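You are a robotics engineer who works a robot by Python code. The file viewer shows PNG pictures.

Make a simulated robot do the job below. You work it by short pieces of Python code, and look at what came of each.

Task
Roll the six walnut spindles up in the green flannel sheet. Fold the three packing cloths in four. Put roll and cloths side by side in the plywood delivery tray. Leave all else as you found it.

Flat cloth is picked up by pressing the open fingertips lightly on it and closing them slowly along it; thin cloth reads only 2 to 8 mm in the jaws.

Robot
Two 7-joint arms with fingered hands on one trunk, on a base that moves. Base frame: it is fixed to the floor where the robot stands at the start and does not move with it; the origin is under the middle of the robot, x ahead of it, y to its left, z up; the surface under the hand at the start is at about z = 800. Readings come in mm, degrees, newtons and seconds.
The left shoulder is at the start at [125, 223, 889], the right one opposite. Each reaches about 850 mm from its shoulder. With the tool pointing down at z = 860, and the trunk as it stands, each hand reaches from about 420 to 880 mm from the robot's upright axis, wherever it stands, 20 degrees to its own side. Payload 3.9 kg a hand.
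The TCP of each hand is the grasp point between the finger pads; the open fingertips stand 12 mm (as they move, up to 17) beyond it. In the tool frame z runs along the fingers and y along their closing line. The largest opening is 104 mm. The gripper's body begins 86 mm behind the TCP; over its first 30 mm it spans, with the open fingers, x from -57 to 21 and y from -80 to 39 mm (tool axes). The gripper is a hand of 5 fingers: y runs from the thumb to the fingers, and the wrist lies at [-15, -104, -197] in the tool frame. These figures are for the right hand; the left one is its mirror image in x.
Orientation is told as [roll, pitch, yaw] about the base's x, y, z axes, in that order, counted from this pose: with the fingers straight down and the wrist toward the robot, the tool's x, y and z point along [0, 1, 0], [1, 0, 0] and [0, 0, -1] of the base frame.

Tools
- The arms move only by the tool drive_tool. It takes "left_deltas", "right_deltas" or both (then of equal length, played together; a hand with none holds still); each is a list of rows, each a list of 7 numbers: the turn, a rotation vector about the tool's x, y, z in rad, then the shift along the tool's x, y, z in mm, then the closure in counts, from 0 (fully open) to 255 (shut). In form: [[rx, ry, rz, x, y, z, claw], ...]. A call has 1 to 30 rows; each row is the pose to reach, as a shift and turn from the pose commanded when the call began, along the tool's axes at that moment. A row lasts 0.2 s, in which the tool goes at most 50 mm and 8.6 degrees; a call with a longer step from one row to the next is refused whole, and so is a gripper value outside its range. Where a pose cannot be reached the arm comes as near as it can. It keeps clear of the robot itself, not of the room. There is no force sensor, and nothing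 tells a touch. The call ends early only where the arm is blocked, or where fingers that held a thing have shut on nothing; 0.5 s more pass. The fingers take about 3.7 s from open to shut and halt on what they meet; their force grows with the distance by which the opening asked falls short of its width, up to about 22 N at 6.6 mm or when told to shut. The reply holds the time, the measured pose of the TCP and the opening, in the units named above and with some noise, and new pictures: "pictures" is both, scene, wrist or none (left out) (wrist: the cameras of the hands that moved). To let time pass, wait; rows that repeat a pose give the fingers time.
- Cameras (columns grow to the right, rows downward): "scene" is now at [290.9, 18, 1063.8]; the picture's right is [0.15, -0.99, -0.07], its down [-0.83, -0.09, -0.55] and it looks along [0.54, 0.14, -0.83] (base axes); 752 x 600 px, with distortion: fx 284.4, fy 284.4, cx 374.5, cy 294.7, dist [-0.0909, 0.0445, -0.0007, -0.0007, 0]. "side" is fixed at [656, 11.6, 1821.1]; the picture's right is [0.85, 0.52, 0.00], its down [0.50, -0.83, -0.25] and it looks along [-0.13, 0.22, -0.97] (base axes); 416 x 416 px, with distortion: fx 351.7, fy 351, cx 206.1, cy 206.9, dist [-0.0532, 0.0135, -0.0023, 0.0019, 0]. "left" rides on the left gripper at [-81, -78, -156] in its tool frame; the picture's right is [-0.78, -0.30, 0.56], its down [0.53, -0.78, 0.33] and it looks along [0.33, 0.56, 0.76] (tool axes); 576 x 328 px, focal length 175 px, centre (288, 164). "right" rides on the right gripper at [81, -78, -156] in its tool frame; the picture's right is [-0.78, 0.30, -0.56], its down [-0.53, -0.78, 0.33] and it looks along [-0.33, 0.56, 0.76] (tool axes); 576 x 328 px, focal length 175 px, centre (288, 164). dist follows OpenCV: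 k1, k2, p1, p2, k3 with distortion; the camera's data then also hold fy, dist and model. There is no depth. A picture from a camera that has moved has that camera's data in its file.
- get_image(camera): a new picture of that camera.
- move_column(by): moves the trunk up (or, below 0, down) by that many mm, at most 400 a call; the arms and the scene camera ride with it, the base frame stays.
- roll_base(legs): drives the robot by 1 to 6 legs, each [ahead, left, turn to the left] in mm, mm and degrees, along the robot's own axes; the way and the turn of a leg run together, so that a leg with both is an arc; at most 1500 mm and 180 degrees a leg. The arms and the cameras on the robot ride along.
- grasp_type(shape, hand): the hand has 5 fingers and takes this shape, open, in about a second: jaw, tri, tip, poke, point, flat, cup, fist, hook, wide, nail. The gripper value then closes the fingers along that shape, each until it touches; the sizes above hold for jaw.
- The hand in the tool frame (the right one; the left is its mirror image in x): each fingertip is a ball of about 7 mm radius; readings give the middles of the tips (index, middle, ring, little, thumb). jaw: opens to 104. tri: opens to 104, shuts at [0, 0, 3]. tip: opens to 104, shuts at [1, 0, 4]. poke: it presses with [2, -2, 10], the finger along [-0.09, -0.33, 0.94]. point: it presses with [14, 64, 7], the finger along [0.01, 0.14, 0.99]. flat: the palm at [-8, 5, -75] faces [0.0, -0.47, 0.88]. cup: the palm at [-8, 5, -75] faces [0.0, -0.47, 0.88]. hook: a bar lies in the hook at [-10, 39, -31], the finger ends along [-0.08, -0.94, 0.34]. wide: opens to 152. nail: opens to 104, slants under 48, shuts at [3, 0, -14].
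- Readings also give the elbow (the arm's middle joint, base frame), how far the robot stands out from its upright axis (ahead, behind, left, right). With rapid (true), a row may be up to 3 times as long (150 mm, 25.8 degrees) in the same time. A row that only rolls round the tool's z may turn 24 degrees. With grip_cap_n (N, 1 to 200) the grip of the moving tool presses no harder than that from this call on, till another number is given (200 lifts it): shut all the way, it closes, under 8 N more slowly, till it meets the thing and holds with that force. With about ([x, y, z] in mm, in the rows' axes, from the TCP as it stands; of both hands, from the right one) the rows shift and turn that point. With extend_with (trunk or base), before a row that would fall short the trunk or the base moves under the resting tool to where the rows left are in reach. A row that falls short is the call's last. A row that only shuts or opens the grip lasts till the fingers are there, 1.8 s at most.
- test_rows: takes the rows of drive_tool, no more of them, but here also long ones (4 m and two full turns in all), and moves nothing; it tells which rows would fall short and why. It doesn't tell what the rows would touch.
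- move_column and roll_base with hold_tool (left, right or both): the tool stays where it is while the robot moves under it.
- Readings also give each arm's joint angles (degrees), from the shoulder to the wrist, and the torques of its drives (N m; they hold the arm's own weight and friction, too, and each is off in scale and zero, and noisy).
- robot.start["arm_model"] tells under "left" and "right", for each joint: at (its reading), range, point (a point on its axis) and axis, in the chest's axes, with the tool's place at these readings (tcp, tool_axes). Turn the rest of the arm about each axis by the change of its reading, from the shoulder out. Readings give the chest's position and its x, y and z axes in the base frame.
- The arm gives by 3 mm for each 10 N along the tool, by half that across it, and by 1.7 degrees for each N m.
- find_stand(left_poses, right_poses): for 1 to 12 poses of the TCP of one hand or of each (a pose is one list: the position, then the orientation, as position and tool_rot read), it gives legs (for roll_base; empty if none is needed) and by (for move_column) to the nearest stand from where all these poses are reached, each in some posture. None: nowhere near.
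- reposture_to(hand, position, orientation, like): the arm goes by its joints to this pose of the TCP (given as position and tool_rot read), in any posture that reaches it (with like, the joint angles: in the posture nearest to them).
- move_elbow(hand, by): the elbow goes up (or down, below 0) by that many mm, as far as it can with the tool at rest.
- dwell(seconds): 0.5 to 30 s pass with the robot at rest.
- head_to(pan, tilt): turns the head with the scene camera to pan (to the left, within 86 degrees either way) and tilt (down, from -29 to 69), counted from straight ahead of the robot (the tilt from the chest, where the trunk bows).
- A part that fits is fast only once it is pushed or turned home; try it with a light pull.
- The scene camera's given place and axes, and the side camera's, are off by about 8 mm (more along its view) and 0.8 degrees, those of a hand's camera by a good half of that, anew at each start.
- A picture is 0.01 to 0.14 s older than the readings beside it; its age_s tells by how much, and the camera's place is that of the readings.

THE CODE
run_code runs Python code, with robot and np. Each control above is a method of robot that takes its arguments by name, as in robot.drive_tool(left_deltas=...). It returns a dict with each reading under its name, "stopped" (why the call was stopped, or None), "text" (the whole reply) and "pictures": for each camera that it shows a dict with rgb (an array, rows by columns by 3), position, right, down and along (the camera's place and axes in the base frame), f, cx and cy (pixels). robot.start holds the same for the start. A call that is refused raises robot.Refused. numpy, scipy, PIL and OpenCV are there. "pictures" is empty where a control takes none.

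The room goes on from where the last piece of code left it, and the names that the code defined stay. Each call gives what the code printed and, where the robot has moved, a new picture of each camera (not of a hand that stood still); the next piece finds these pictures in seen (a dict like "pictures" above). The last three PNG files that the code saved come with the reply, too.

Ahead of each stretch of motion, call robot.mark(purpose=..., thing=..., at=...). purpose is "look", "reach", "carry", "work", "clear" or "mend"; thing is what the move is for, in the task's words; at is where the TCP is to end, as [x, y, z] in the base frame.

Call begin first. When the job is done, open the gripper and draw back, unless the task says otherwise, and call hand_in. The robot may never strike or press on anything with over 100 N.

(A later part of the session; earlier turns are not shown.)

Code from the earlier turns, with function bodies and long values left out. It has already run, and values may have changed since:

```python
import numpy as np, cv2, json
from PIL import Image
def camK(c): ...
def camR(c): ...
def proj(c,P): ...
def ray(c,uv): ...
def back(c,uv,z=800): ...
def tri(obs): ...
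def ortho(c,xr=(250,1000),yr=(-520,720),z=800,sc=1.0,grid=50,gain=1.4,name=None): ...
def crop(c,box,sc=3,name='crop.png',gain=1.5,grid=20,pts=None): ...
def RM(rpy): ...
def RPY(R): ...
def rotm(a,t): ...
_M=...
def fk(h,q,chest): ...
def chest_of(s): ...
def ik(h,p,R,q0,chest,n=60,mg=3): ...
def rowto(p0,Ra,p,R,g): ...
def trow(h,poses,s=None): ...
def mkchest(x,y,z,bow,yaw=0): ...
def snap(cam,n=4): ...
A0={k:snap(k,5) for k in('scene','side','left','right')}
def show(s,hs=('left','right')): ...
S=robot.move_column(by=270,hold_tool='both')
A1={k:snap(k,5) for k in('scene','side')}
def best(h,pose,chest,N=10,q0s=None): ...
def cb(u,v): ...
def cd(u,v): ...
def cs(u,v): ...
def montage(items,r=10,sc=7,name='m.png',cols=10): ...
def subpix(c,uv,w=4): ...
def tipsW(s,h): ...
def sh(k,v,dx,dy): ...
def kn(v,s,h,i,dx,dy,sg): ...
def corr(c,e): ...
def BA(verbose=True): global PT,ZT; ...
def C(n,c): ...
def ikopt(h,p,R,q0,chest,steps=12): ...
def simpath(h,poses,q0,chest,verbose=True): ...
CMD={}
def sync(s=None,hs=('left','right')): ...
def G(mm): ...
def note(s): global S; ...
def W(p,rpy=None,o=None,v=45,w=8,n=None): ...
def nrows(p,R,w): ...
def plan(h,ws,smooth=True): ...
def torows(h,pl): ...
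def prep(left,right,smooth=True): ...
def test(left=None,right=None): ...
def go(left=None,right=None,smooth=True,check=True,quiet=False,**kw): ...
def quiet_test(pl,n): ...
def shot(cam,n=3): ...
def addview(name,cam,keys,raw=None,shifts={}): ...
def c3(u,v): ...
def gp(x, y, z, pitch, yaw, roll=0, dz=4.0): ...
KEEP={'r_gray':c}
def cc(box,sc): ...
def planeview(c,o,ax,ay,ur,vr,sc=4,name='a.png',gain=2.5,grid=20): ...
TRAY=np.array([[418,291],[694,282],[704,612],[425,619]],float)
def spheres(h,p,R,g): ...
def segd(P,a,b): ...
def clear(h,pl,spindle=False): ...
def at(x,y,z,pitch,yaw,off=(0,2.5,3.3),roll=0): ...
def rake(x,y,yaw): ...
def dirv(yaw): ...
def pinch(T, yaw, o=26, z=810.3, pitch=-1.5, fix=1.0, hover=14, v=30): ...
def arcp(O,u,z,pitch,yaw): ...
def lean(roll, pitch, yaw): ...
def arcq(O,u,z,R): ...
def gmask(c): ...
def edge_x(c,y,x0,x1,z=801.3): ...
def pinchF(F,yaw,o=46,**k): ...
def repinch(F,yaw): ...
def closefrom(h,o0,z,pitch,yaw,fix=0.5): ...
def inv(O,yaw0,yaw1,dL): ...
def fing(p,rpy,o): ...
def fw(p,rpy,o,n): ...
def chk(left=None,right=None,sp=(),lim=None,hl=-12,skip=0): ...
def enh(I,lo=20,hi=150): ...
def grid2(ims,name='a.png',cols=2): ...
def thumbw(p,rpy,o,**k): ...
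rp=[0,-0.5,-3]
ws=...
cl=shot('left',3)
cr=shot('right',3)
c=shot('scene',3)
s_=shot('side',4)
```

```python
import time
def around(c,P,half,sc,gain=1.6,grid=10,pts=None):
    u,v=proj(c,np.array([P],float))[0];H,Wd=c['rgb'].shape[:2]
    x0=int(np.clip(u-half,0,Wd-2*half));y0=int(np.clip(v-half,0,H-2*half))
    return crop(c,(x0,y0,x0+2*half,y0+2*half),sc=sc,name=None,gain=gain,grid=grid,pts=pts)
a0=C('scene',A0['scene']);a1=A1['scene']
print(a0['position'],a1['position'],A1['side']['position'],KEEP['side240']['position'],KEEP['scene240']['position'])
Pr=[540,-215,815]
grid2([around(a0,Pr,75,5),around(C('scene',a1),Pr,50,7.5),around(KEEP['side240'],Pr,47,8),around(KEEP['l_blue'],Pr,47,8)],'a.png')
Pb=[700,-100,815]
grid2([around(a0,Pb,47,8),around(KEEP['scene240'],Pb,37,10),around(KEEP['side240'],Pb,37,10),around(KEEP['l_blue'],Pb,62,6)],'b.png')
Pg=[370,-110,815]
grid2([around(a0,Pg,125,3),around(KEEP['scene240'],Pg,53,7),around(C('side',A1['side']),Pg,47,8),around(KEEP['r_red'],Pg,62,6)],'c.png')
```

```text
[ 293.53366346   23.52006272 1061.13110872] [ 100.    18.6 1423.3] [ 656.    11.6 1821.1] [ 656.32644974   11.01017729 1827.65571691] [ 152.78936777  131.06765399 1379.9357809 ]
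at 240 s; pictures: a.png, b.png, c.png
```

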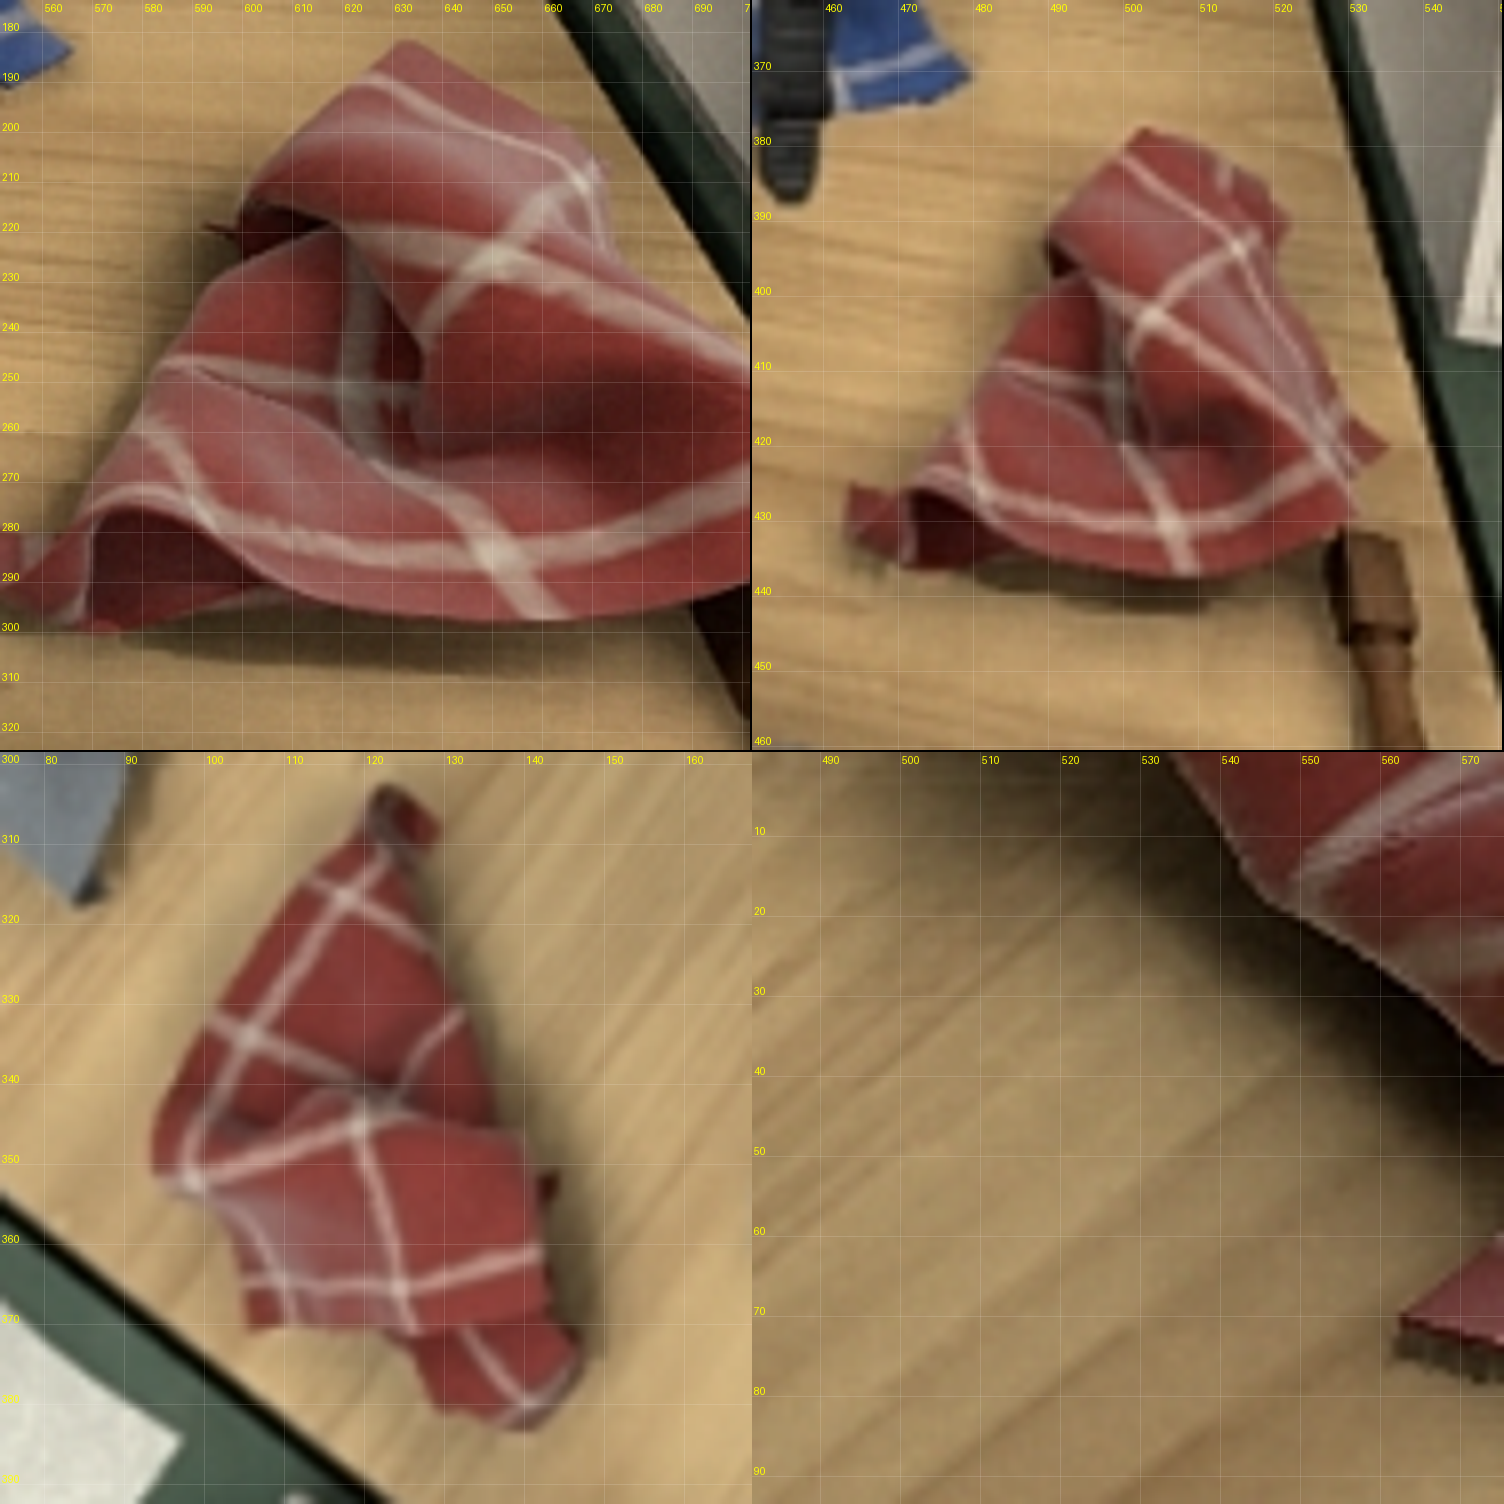

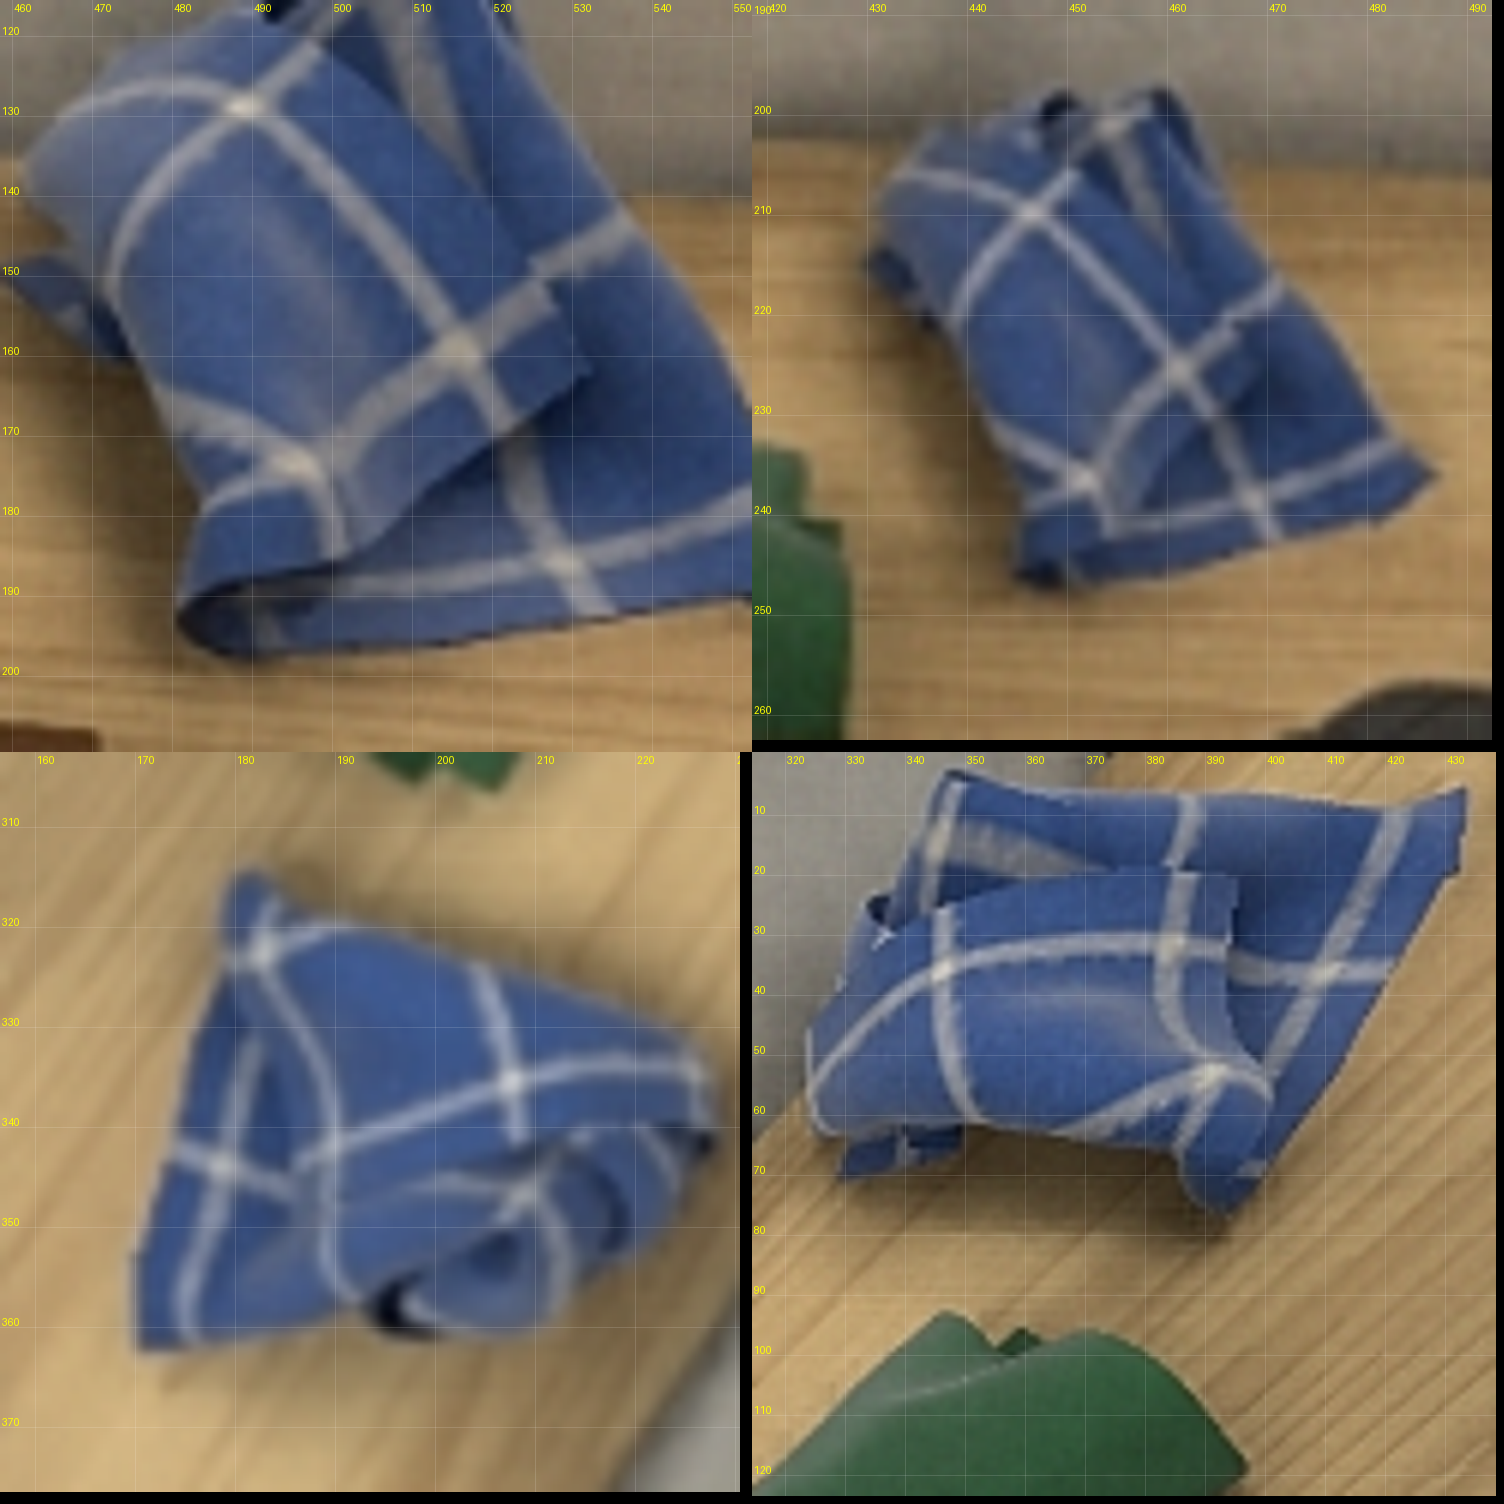

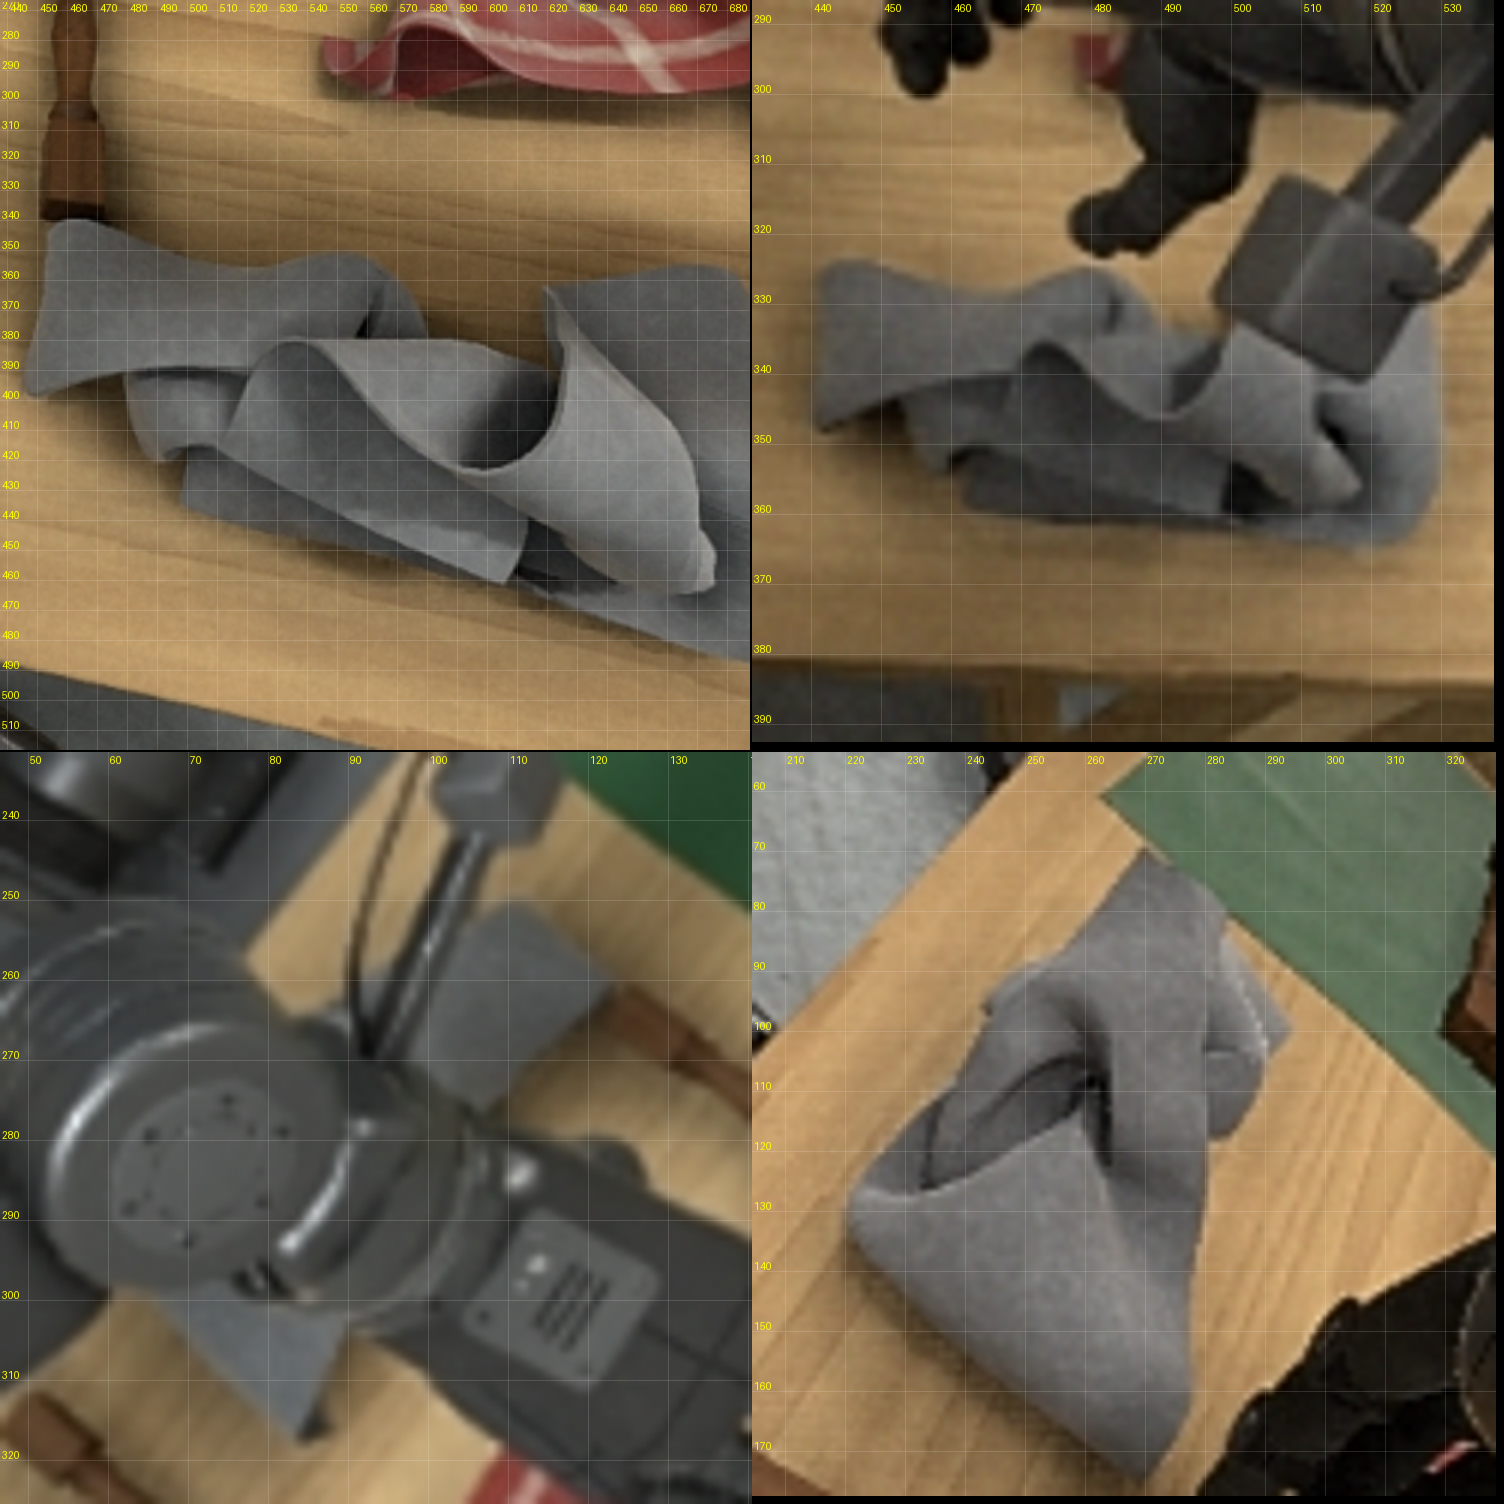

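```python
a1c=C('scene',a1);sd=KEEP['side240'];sc_=KEEP['scene240'];lb=KEEP['l_blue']
def T(name,*obs):
    p,r=tri(list(obs));print(name,p.round(1),r);return p
r1=T('red x1',(a0,(650,285.5)),(a1c,(506.3,431)),(sd,(105.5,334.5)))
r2=T('red x2',(a0,(592.5,277.5)),(a1c,(480.5,425.5)),(sd,(118,316.5)))
r3=T('red x3',(a1c,(527.5,422.5)),(sd,(98.3,352)))
r4=T('red x4',(a0,(651.5,224.5)),(a1c,(504,402.5)),(sd,(119.3,345)))
r5=T('red x5',(a0,(668.5,210)),(a1c,(515.5,393.3)),(sd,(124.3,365.3)))
r6=T('red P2',(a1c,(535.3,420)),(sd,(105.5,371)),(KEEP['r_red'],(321.5,260)))
r7=T('red P1',(a0,(545.5,279)),(a1c,(463.5,425.3)),(sd,(129,308)),(lb,(563,71)))
r8=T('red P1b',(a0,(546,289)),(a1c,(463,431.5)),(sd,(122.5,303)))
print([round(np.linalg.norm(a-b)) for a,b in((r1,r2),(r1,r3),(r4,r5),(r3,r4))])
b1=T('blue x1',(a0,(516,159.5)),(sc_,(461.2,225.5)),(sd,(190,341.7)),(lb,(384.5,31.5)))
b2=T('blue x2',(a0,(489,129)),(sc_,(446.3,209.7)),(sd,(207.5,335.5)),(lb,(346.3,35.7)))
b3=T('blue x3',(a0,(496,173.5)),(sc_,(451.8,236.7)),(sd,(182.5,322.5)),(lb,(391,53)))
b4=T('blue x4',(a0,(529.5,186)),(sc_,(468.7,238.7)),(sd,(178.7,343.7)),(lb,(410,36.5)))
b5=T('blue K1',(a0,(532.5,162)),(lb,(395,20.5)))
b6=T('blue K2',(sc_,(487,236)),(sd,(170.3,362)),(lb,(433,5.5)))
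print([round(np.linalg.norm(a-b)) for a,b in((b1,b2),(b1,b3),(b1,b5),(b4,b6))])
```

```text
red x1 [ 483.8 -212.7  822.5] [0.8, 0.5, 0.7]
red x2 [ 486.2 -155.3  827.3] [0.9, 0.5, 0.3]
red x3 [ 496.2 -255.4  844.4] [0.1, 0.1]
red x4 [ 535.  -208.7  855.6] [0.4, 0.5, 0.1]
red x5 [ 573.4 -246.7  844.2] [0.3, 0.5, 0.3]
red P2 [ 534.3 -296.5  802.8] [0.5, 0.3, 0.4]
red P1 [ 497.1 -122.2  803.8] [0.8, 0.1, 1.7, 1.0]
red P1b [ 475.6 -117.5  813.5] [3.3, 0.5, 3.2]
[58, 49, 55, 62]
blue x1 [ 689.4 -107.5  828.8] [0.5, 0.3, 0.2, 0.9]
blue x2 [719.9 -66.3 855.4] [0.6, 0.4, 0.8, 1.0]
blue x3 [646.  -74.4 833. ] [0.1, 0.6, 0.9, 1.1]
blue x4 [ 666.8 -131.3  802.2] [0.8, 0.5, 0.5, 1.3]
blue K1 [ 696.9 -134.6  821.6] [0.4, 0.4]
blue K2 [ 673.  -182.3  806.2] [0.4, 1.2, 1.2]
[58, 55, 29, 52]
at 240 s; pictures: none, as the robot has not moved
```

```python
Pc=[485,-128,810]
grid2([around(a0,Pc,31,12,gain=2),around(a1c,Pc,17,22,gain=2),around(sd,Pc,17,22,gain=2),around(C('side',A0['side']),Pc,17,22,gain=2)],'a.png')
q=S['right_joint angles'];ch=chest_of(S)
simpath('right',[[470,-110,870,0,0,70],[483,-115,812,0,-0.6,85],[483,-115,900,0,0,80],[480,-20,1200,0,-20,40]],q,ch)
print(TRAY); print(_M['left']['rg'],_M['right']['rg'])
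```

```text
r [470, -110, 870, 0, 0, 70] err 0 marg 8 dq 16 [45, 65, -57, 109, 92, -56, -39] [202, -388, 1092]
r [483, -115, 812, 0, -0.6, 85] err 0 marg 42 dq 13 [44, 57, -59, 94, 99, -61, -64] [226, -364, 1061]
r [483, -115, 900, 0, 0, 80] err 0 marg 41 dq 5 [53, 63, -59, 103, 101, -65, -50] [223, -382, 1102]
r [480, -20, 1200, 0, -20, 40] err 0 marg 17 dq 11 [95, 64, -60, 127, 86, -64, 29] [247, -384, 1216]
[[418. 291.]
 [694. 282.]
 [704. 612.]
 [425. 619.]]
[[ -66.  170.]
 [ -23.  147.]
 [-147.  147.]
 [   2.  144.]
 [-164.  164.]
 [-115.  115.]
 [-172.  172.]] [[ -66.  170.]
 [ -23.  147.]
 [-147.  147.]
 [   2.  144.]
 [-164.  164.]
 [-115.  115.]
 [-172.  172.]]
at 240 s; pictures: a.png
```

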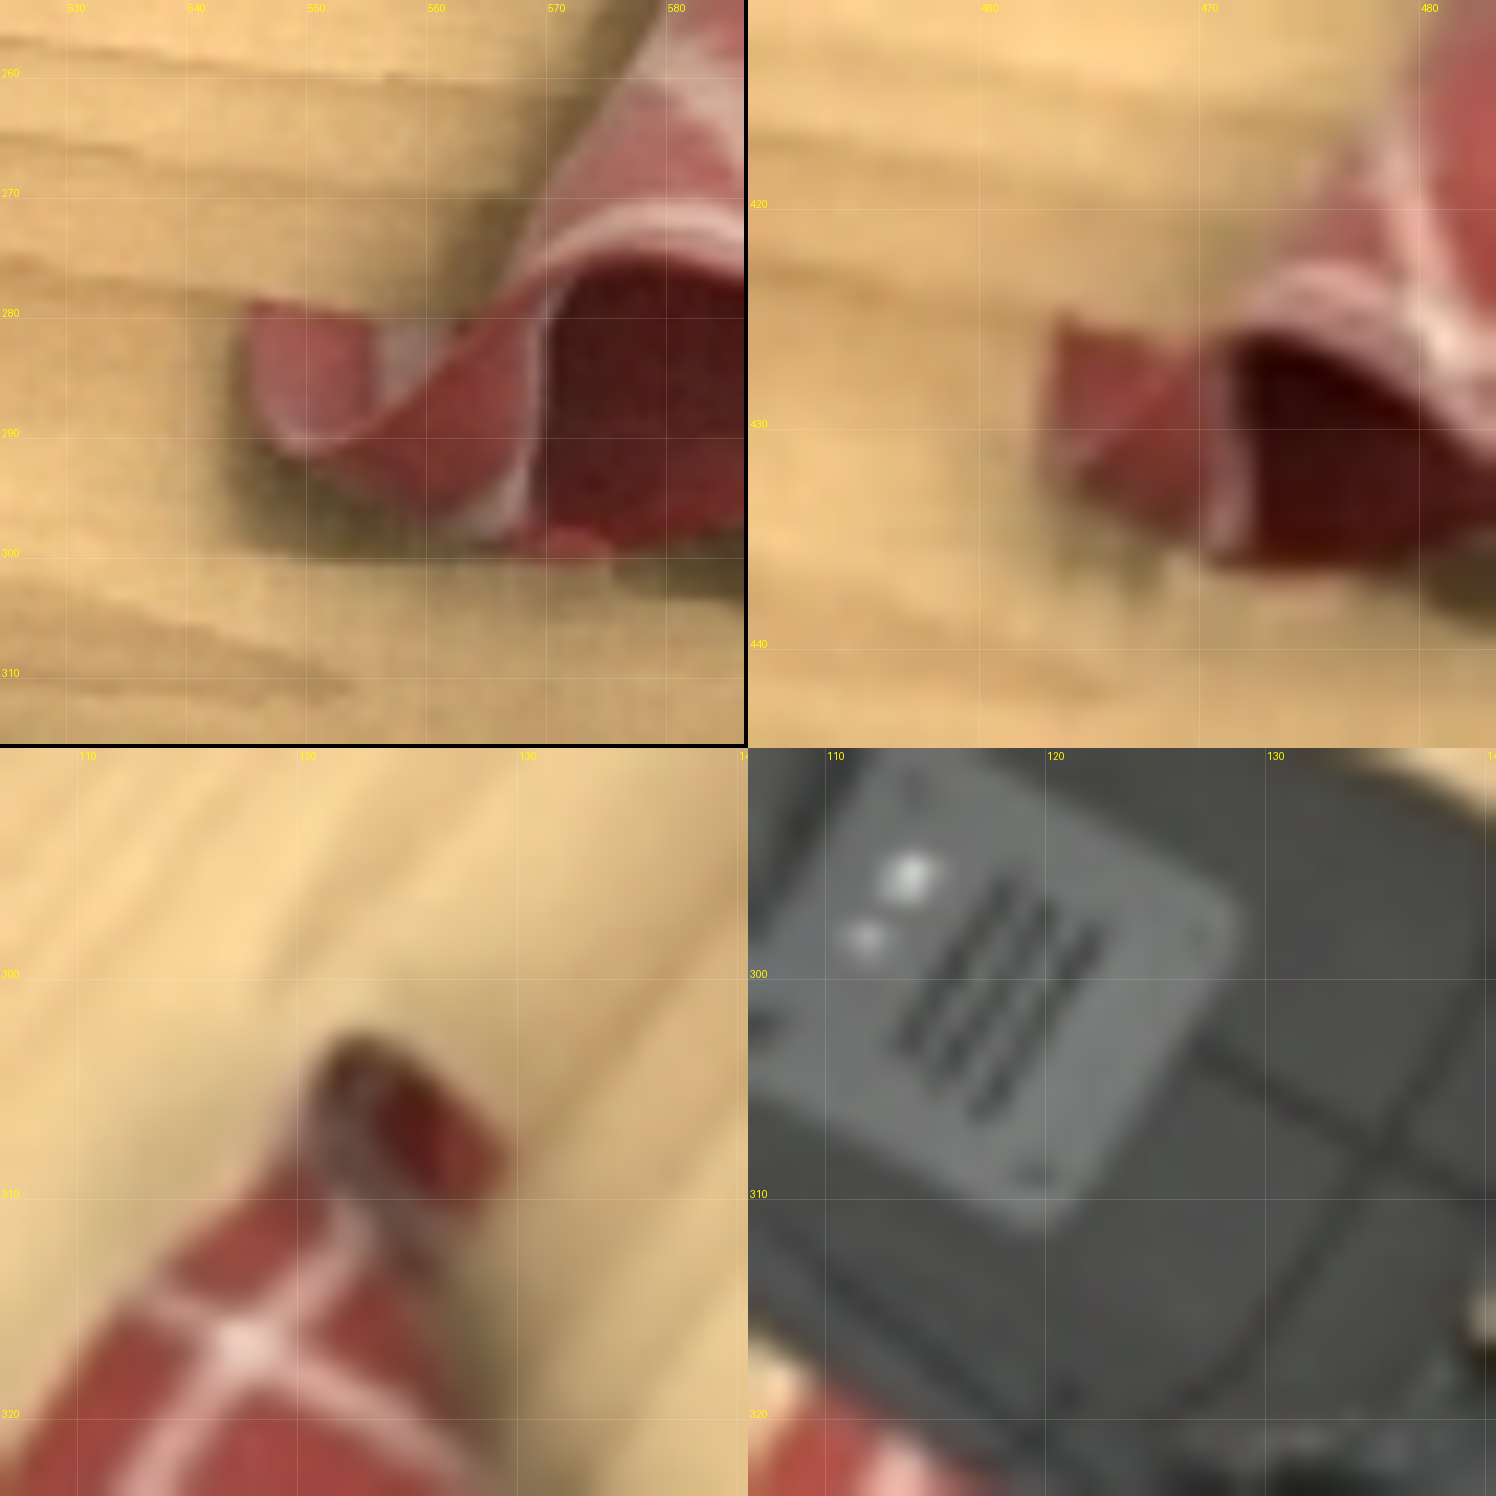

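```python
c=KEEP['scene240']
crop(c,(280,340,580,470),sc=5,name='a.png',gain=2.2,grid=20)
for uv in [(458,418),(480,420),(453,412)]: print(uv,back(c,uv,0).round())
for z in(150,250): print([back(c,uv,z).round() for uv in[(375,408),(440,452),(312,452),(420,424)]])
ch2=(ch[0]+[-40,-135,0],ch[1])
def LP(p,r,pi,y): return list(p)+list(RPY(lean(r,pi,y)).round(1))
print('left')
simpath('left',[[490,-110,880,0,0,-10],[484,-123,812,0,-0.6,-8],[484,-123,900,0,0,-8],LP([480,0,1050],-30,0,-8),LP([470,60,1170],-50,0,-8),LP([560,245,1075],-20,0,-8),LP([425,245,930],-20,0,-8),LP([565,245,825],-20,20,-8)],S['left_joint angles'],ch2)
print('right')
simpath('right',[LP([430,-300,960],30,0,10),LP([450,-120,930],70,0,0),LP([470,20,910],75,0,0),LP([560,5,1075],20,0,8),LP([425,5,930],20,0,8),LP([565,5,825],20,20,8)],S['right_joint angles'],ch2)
```

```text
(458, 418) [ 307. -256.    0.]
(480, 420) [ 295. -356.    0.]
(453, 412) [ 333. -236.    0.]
[array([336., 124., 150.]), array([ 167., -126.,  150.]), array([173., 370., 150.]), array([271., -56., 150.])]
[array([321., 125., 250.]), array([ 166., -105.,  250.]), array([171., 350., 250.]), array([261., -41., 250.])]
left
l [490, -110, 880, 0, 0, -10] err 0 marg 28 dq 6 [77, 5, -96, 93, 38, -78, 85] [365, 223, 1115]
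l [484, -123, 812, 0, -0.6, -8] err 0 marg 25 dq 8 [63, 2, -91, 85, 25, -78, 82] [336, 205, 1041]
l [484, -123, 900, 0, 0, -8] err 0 marg 25 dq 8 [81, 2, -97, 92, 42, -80, 89] [370, 206, 1137]
l [480, 0, 1050, np.float64(-29.8), np.float64(-4.0), np.float64(-6.9)] err 0 marg 22 dq 9 [87, 42, -84, 122, 54, -59, 91] [304, 417, 1182]
l [470, 60, 1170, np.float64(-49.7), np.float64(-6.1), np.float64(-5.2)] err 0 marg 20 dq 7 [87, 59, -69, 124, 77, -45, 82] [229, 486, 1192]
l [560, 245, 1075, np.float64(-19.8), np.float64(-2.7), np.float64(-7.5)] err 0 marg 23 dq 10 [85, 64, -73, 100, 85, -59, 36] [209, 499, 1187]
l [425, 245, 930, np.float64(-19.8), np.float64(-2.7), np.float64(-7.5)] err 0 marg 17 dq 9 [52, 82, -67, 127, 60, -38, 53] [100, 535, 1164]
l [565, 245, 825, np.float64(-20.6), np.float64(16.1), np.float64(-14.5)] err 0 marg 26 dq 14 [61, 47, -71, 72, 87, -57, 12] [257, 439, 1083]
right
r [430, -300, 960, np.float64(29.6), np.float64(-5.0), np.float64(8.7)] err 0 marg 6 dq 14 [27, 90, -42, 120, 97, -27, 21] [68, -561, 1189]
r [450, -120, 930, np.float64(70.0), np.float64(0.0), np.float64(0.0)] err 0 marg 24 dq 6 [22, 60, -48, 115, 91, -10, 40] [123, -510, 1036]
r [470, 20, 910, np.float64(75.0), np.float64(0.0), np.float64(0.0)] err 0 marg 30 dq 21 [22, 33, -49, 107, 44, -17, 74] [162, -399, 936]
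r [560, 5, 1075, np.float64(19.8), np.float64(-2.7), np.float64(7.5)] err 0 marg 32 dq 13 [94, 28, -83, 99, 63, -65, 75] [347, -369, 1209]
r [425, 5, 930, np.float64(19.8), np.float64(-2.7), np.float64(7.5)] err 0 marg 18 dq 7 [74, 33, -91, 126, 32, -72, 99] [322, -393, 1111]
r [565, 5, 825, np.float64(20.6), np.float64(16.1), np.float64(14.5)] err 0 marg 27 dq 14 [69, 18, -85, 71, 70, -54, 48] [343, -316, 1077]
at 240 s; pictures: a.png
```

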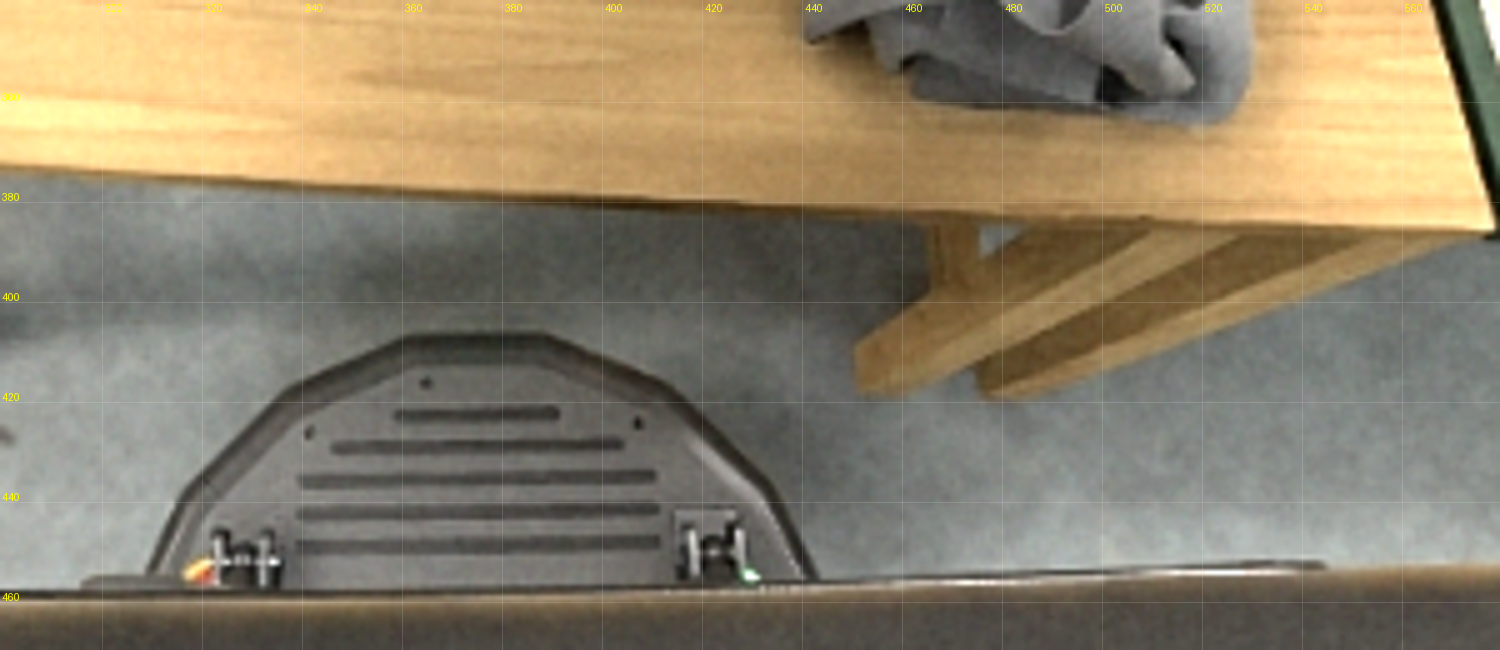

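```python
robot.mark(purpose="reach",thing="red packing cloth",at=[484,-123,812])
s=robot.roll_base(legs=[[-40,-135,0]]);note(s);sync()
print(s['robot x, y, heading'],s['left_position'],s['right_position'],s['stopped'])
wr=[W([410,-300,965],lean(35,0,10),o=45,v=35)]
wl=[W(None,None,n=1),W([500,-60,895],[0,-0.6,-10],o=40,v=30),W([485,-122,858],[0,-0.6,-8],o=34,v=22)]
if chk(left=wl,right=wr):
    go(left=wl,right=wr,grip_cap_n=200)
    cl=shot('left',3);cr=shot('right',3);c=shot('scene',3)
    P=[[497.1,-122.2,803.8],[476,-118,813]]
    grid2([around(cl,P[0],62,6,gain=2,pts=P),around(cr,P[0],47,8,gain=1.6,pts=P),around(c,P[0],47,8,gain=2,pts=P)],'a.png')
```

```text
[28.2, -12.2, -0.2] [518.9, 13.7, 905.1] [358.9, -186.0, 913.9] None
left {'tray': (235.8, 1), 'wall': (228.1, 1), 'table': (46.6, 8)}
right {'tray': (458.7, 1), 'wall': (322.0, 6), 'table': (106.4, 1)}
hands 84 
8 rows: every row is in reach
left t 244.8 [485.1, -121.5, 858.1] err [0.1 0.5 0.1] [-0.1, -0.8, -7.9] open 34.7 q [74, 2, -97, 90, 35, -79, 88] tq [16.17, -1.17, 6.79, 1.08, -0.81, 0.15, 0.04]
right t 244.8 [409.7, -299.0, 965.2] err [-0.3  1.   0.2] [34.6, -5.9, 8.3] open 45.2 q [20, 96, -41, 122, 118, -18, 3] tq [8.08, 8.74, 6.23, 0.75, 0.0, 0.98, -0.07]
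at 245 s; pictures: scene, right, left, side, a.png
```

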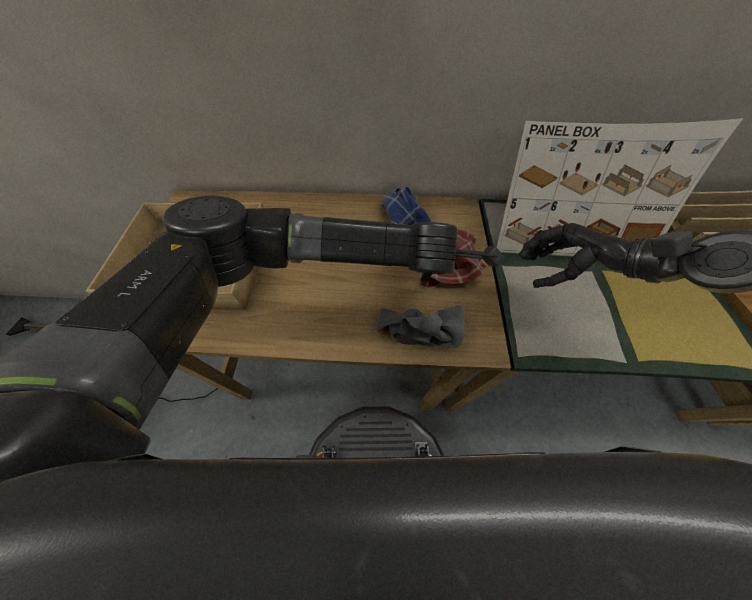

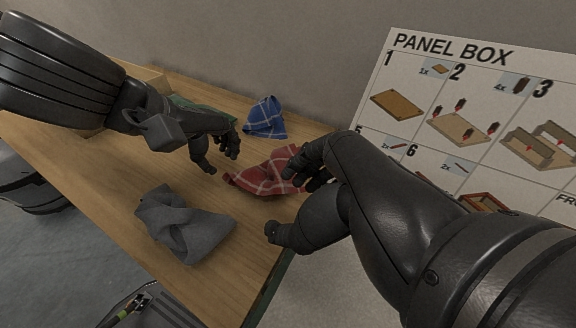

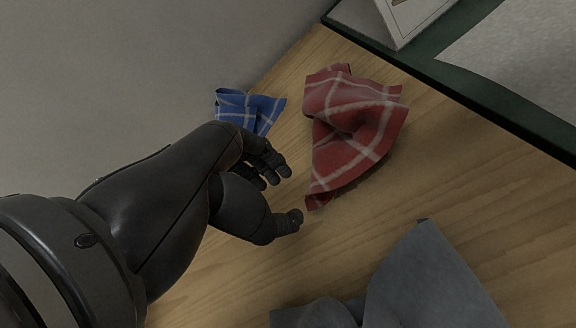

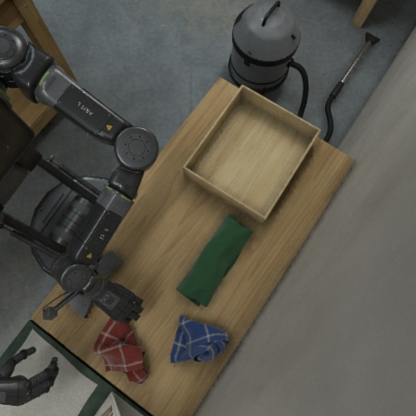

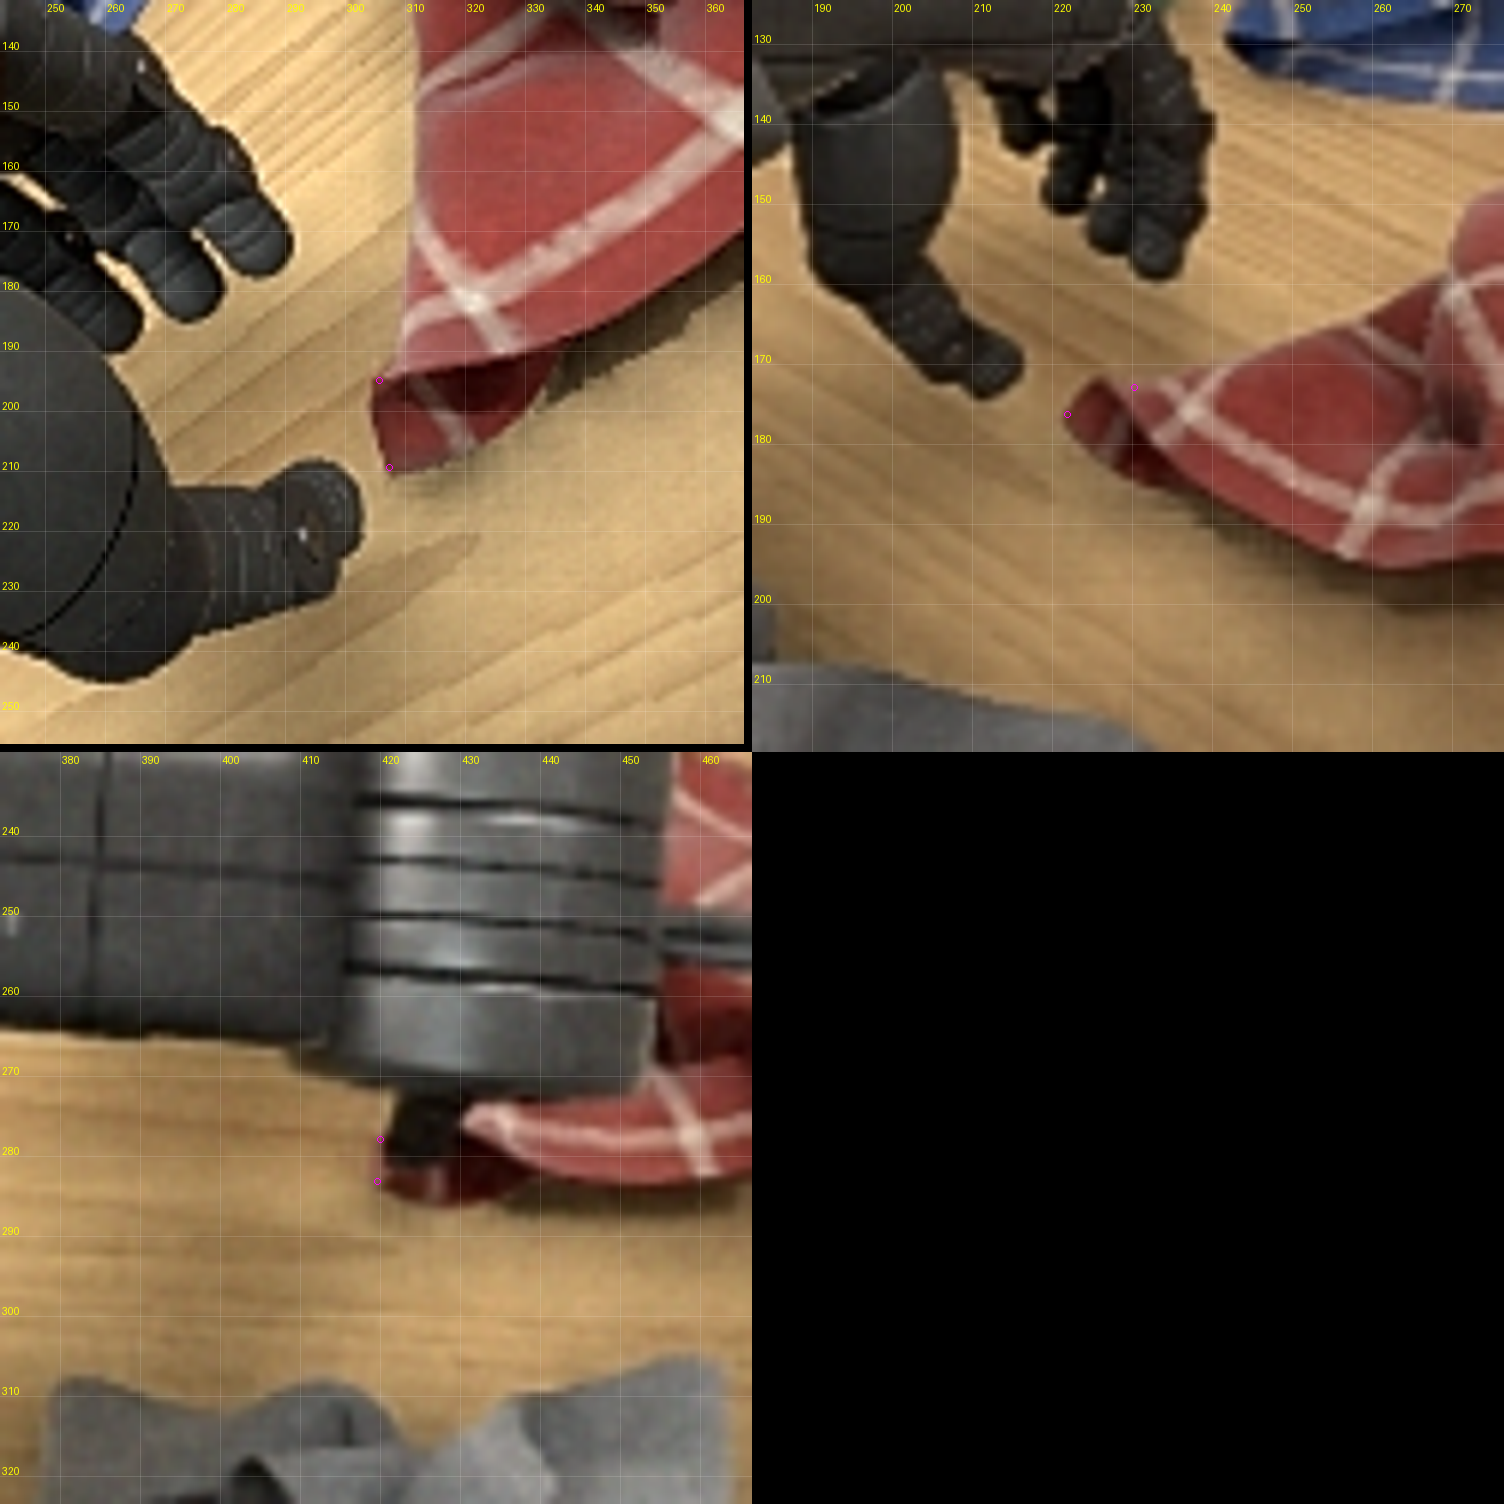

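```python
KEEP['l_red']=cl;KEEP['r_all']=cr;KEEP['scene245']=c
dn,cls=pinch([460.5,-120],-8,o=34,z=811.2,pitch=-0.6,fix=0.45,hover=16,v=18)
print(dn[-1]['p'],cls[-1]['p'])
go(left=dn,grip_cap_n=200)
go(left=cls,smooth=False,grip_cap_n=200)
p=CMD['left'][0].copy()
robot.mark(purpose="work",thing="red packing cloth",at=[470,40,1165])
go(left=[W(p+[0,0,12],v=6),W(p+[0,8,45],v=14)],grip_cap_n=200)
cl=shot('left',2);cr=shot('right',2)
P=CMD['left'][0]
grid2([around(cl,P,62,6,gain=2),around(cr,P,47,8,gain=1.6)],'a.png')
```

```text
[ 484.76156768 -123.40974097  811.2       ] [ 482.92957176 -123.15227074  811.2       ]
left t 246.2 [484.7, -122.7, 812.2] err [-0.1  0.7  1. ] [-0.1, -0.8, -7.9] open 35.1 q [71, 1, -100, 86, 31, -75, 90] tq [14.86, -2.26, 6.02, 0.56, -0.61, 0.14, -0.02]
left t 249.2 [483.7, -122.2, 812.5] err [0.8 1.  1.3] [-0.1, -1.0, -7.8] open 4.7 q [70, 1, -100, 86, 30, -75, 90] tq [14.65, -1.89, 5.31, 0.93, -0.31, 0.04, -0.02]
left t 251.0 [483.0, -114.4, 856.4] err [0.1 0.8 0.2] [0.0, -0.8, -7.9] open 1.3 q [74, 4, -97, 92, 34, -80, 88] tq [16.8, -2.05, 6.95, 1.15, -0.74, 0.03, 0.1]
at 251 s; pictures: scene, left, side, a.png
```

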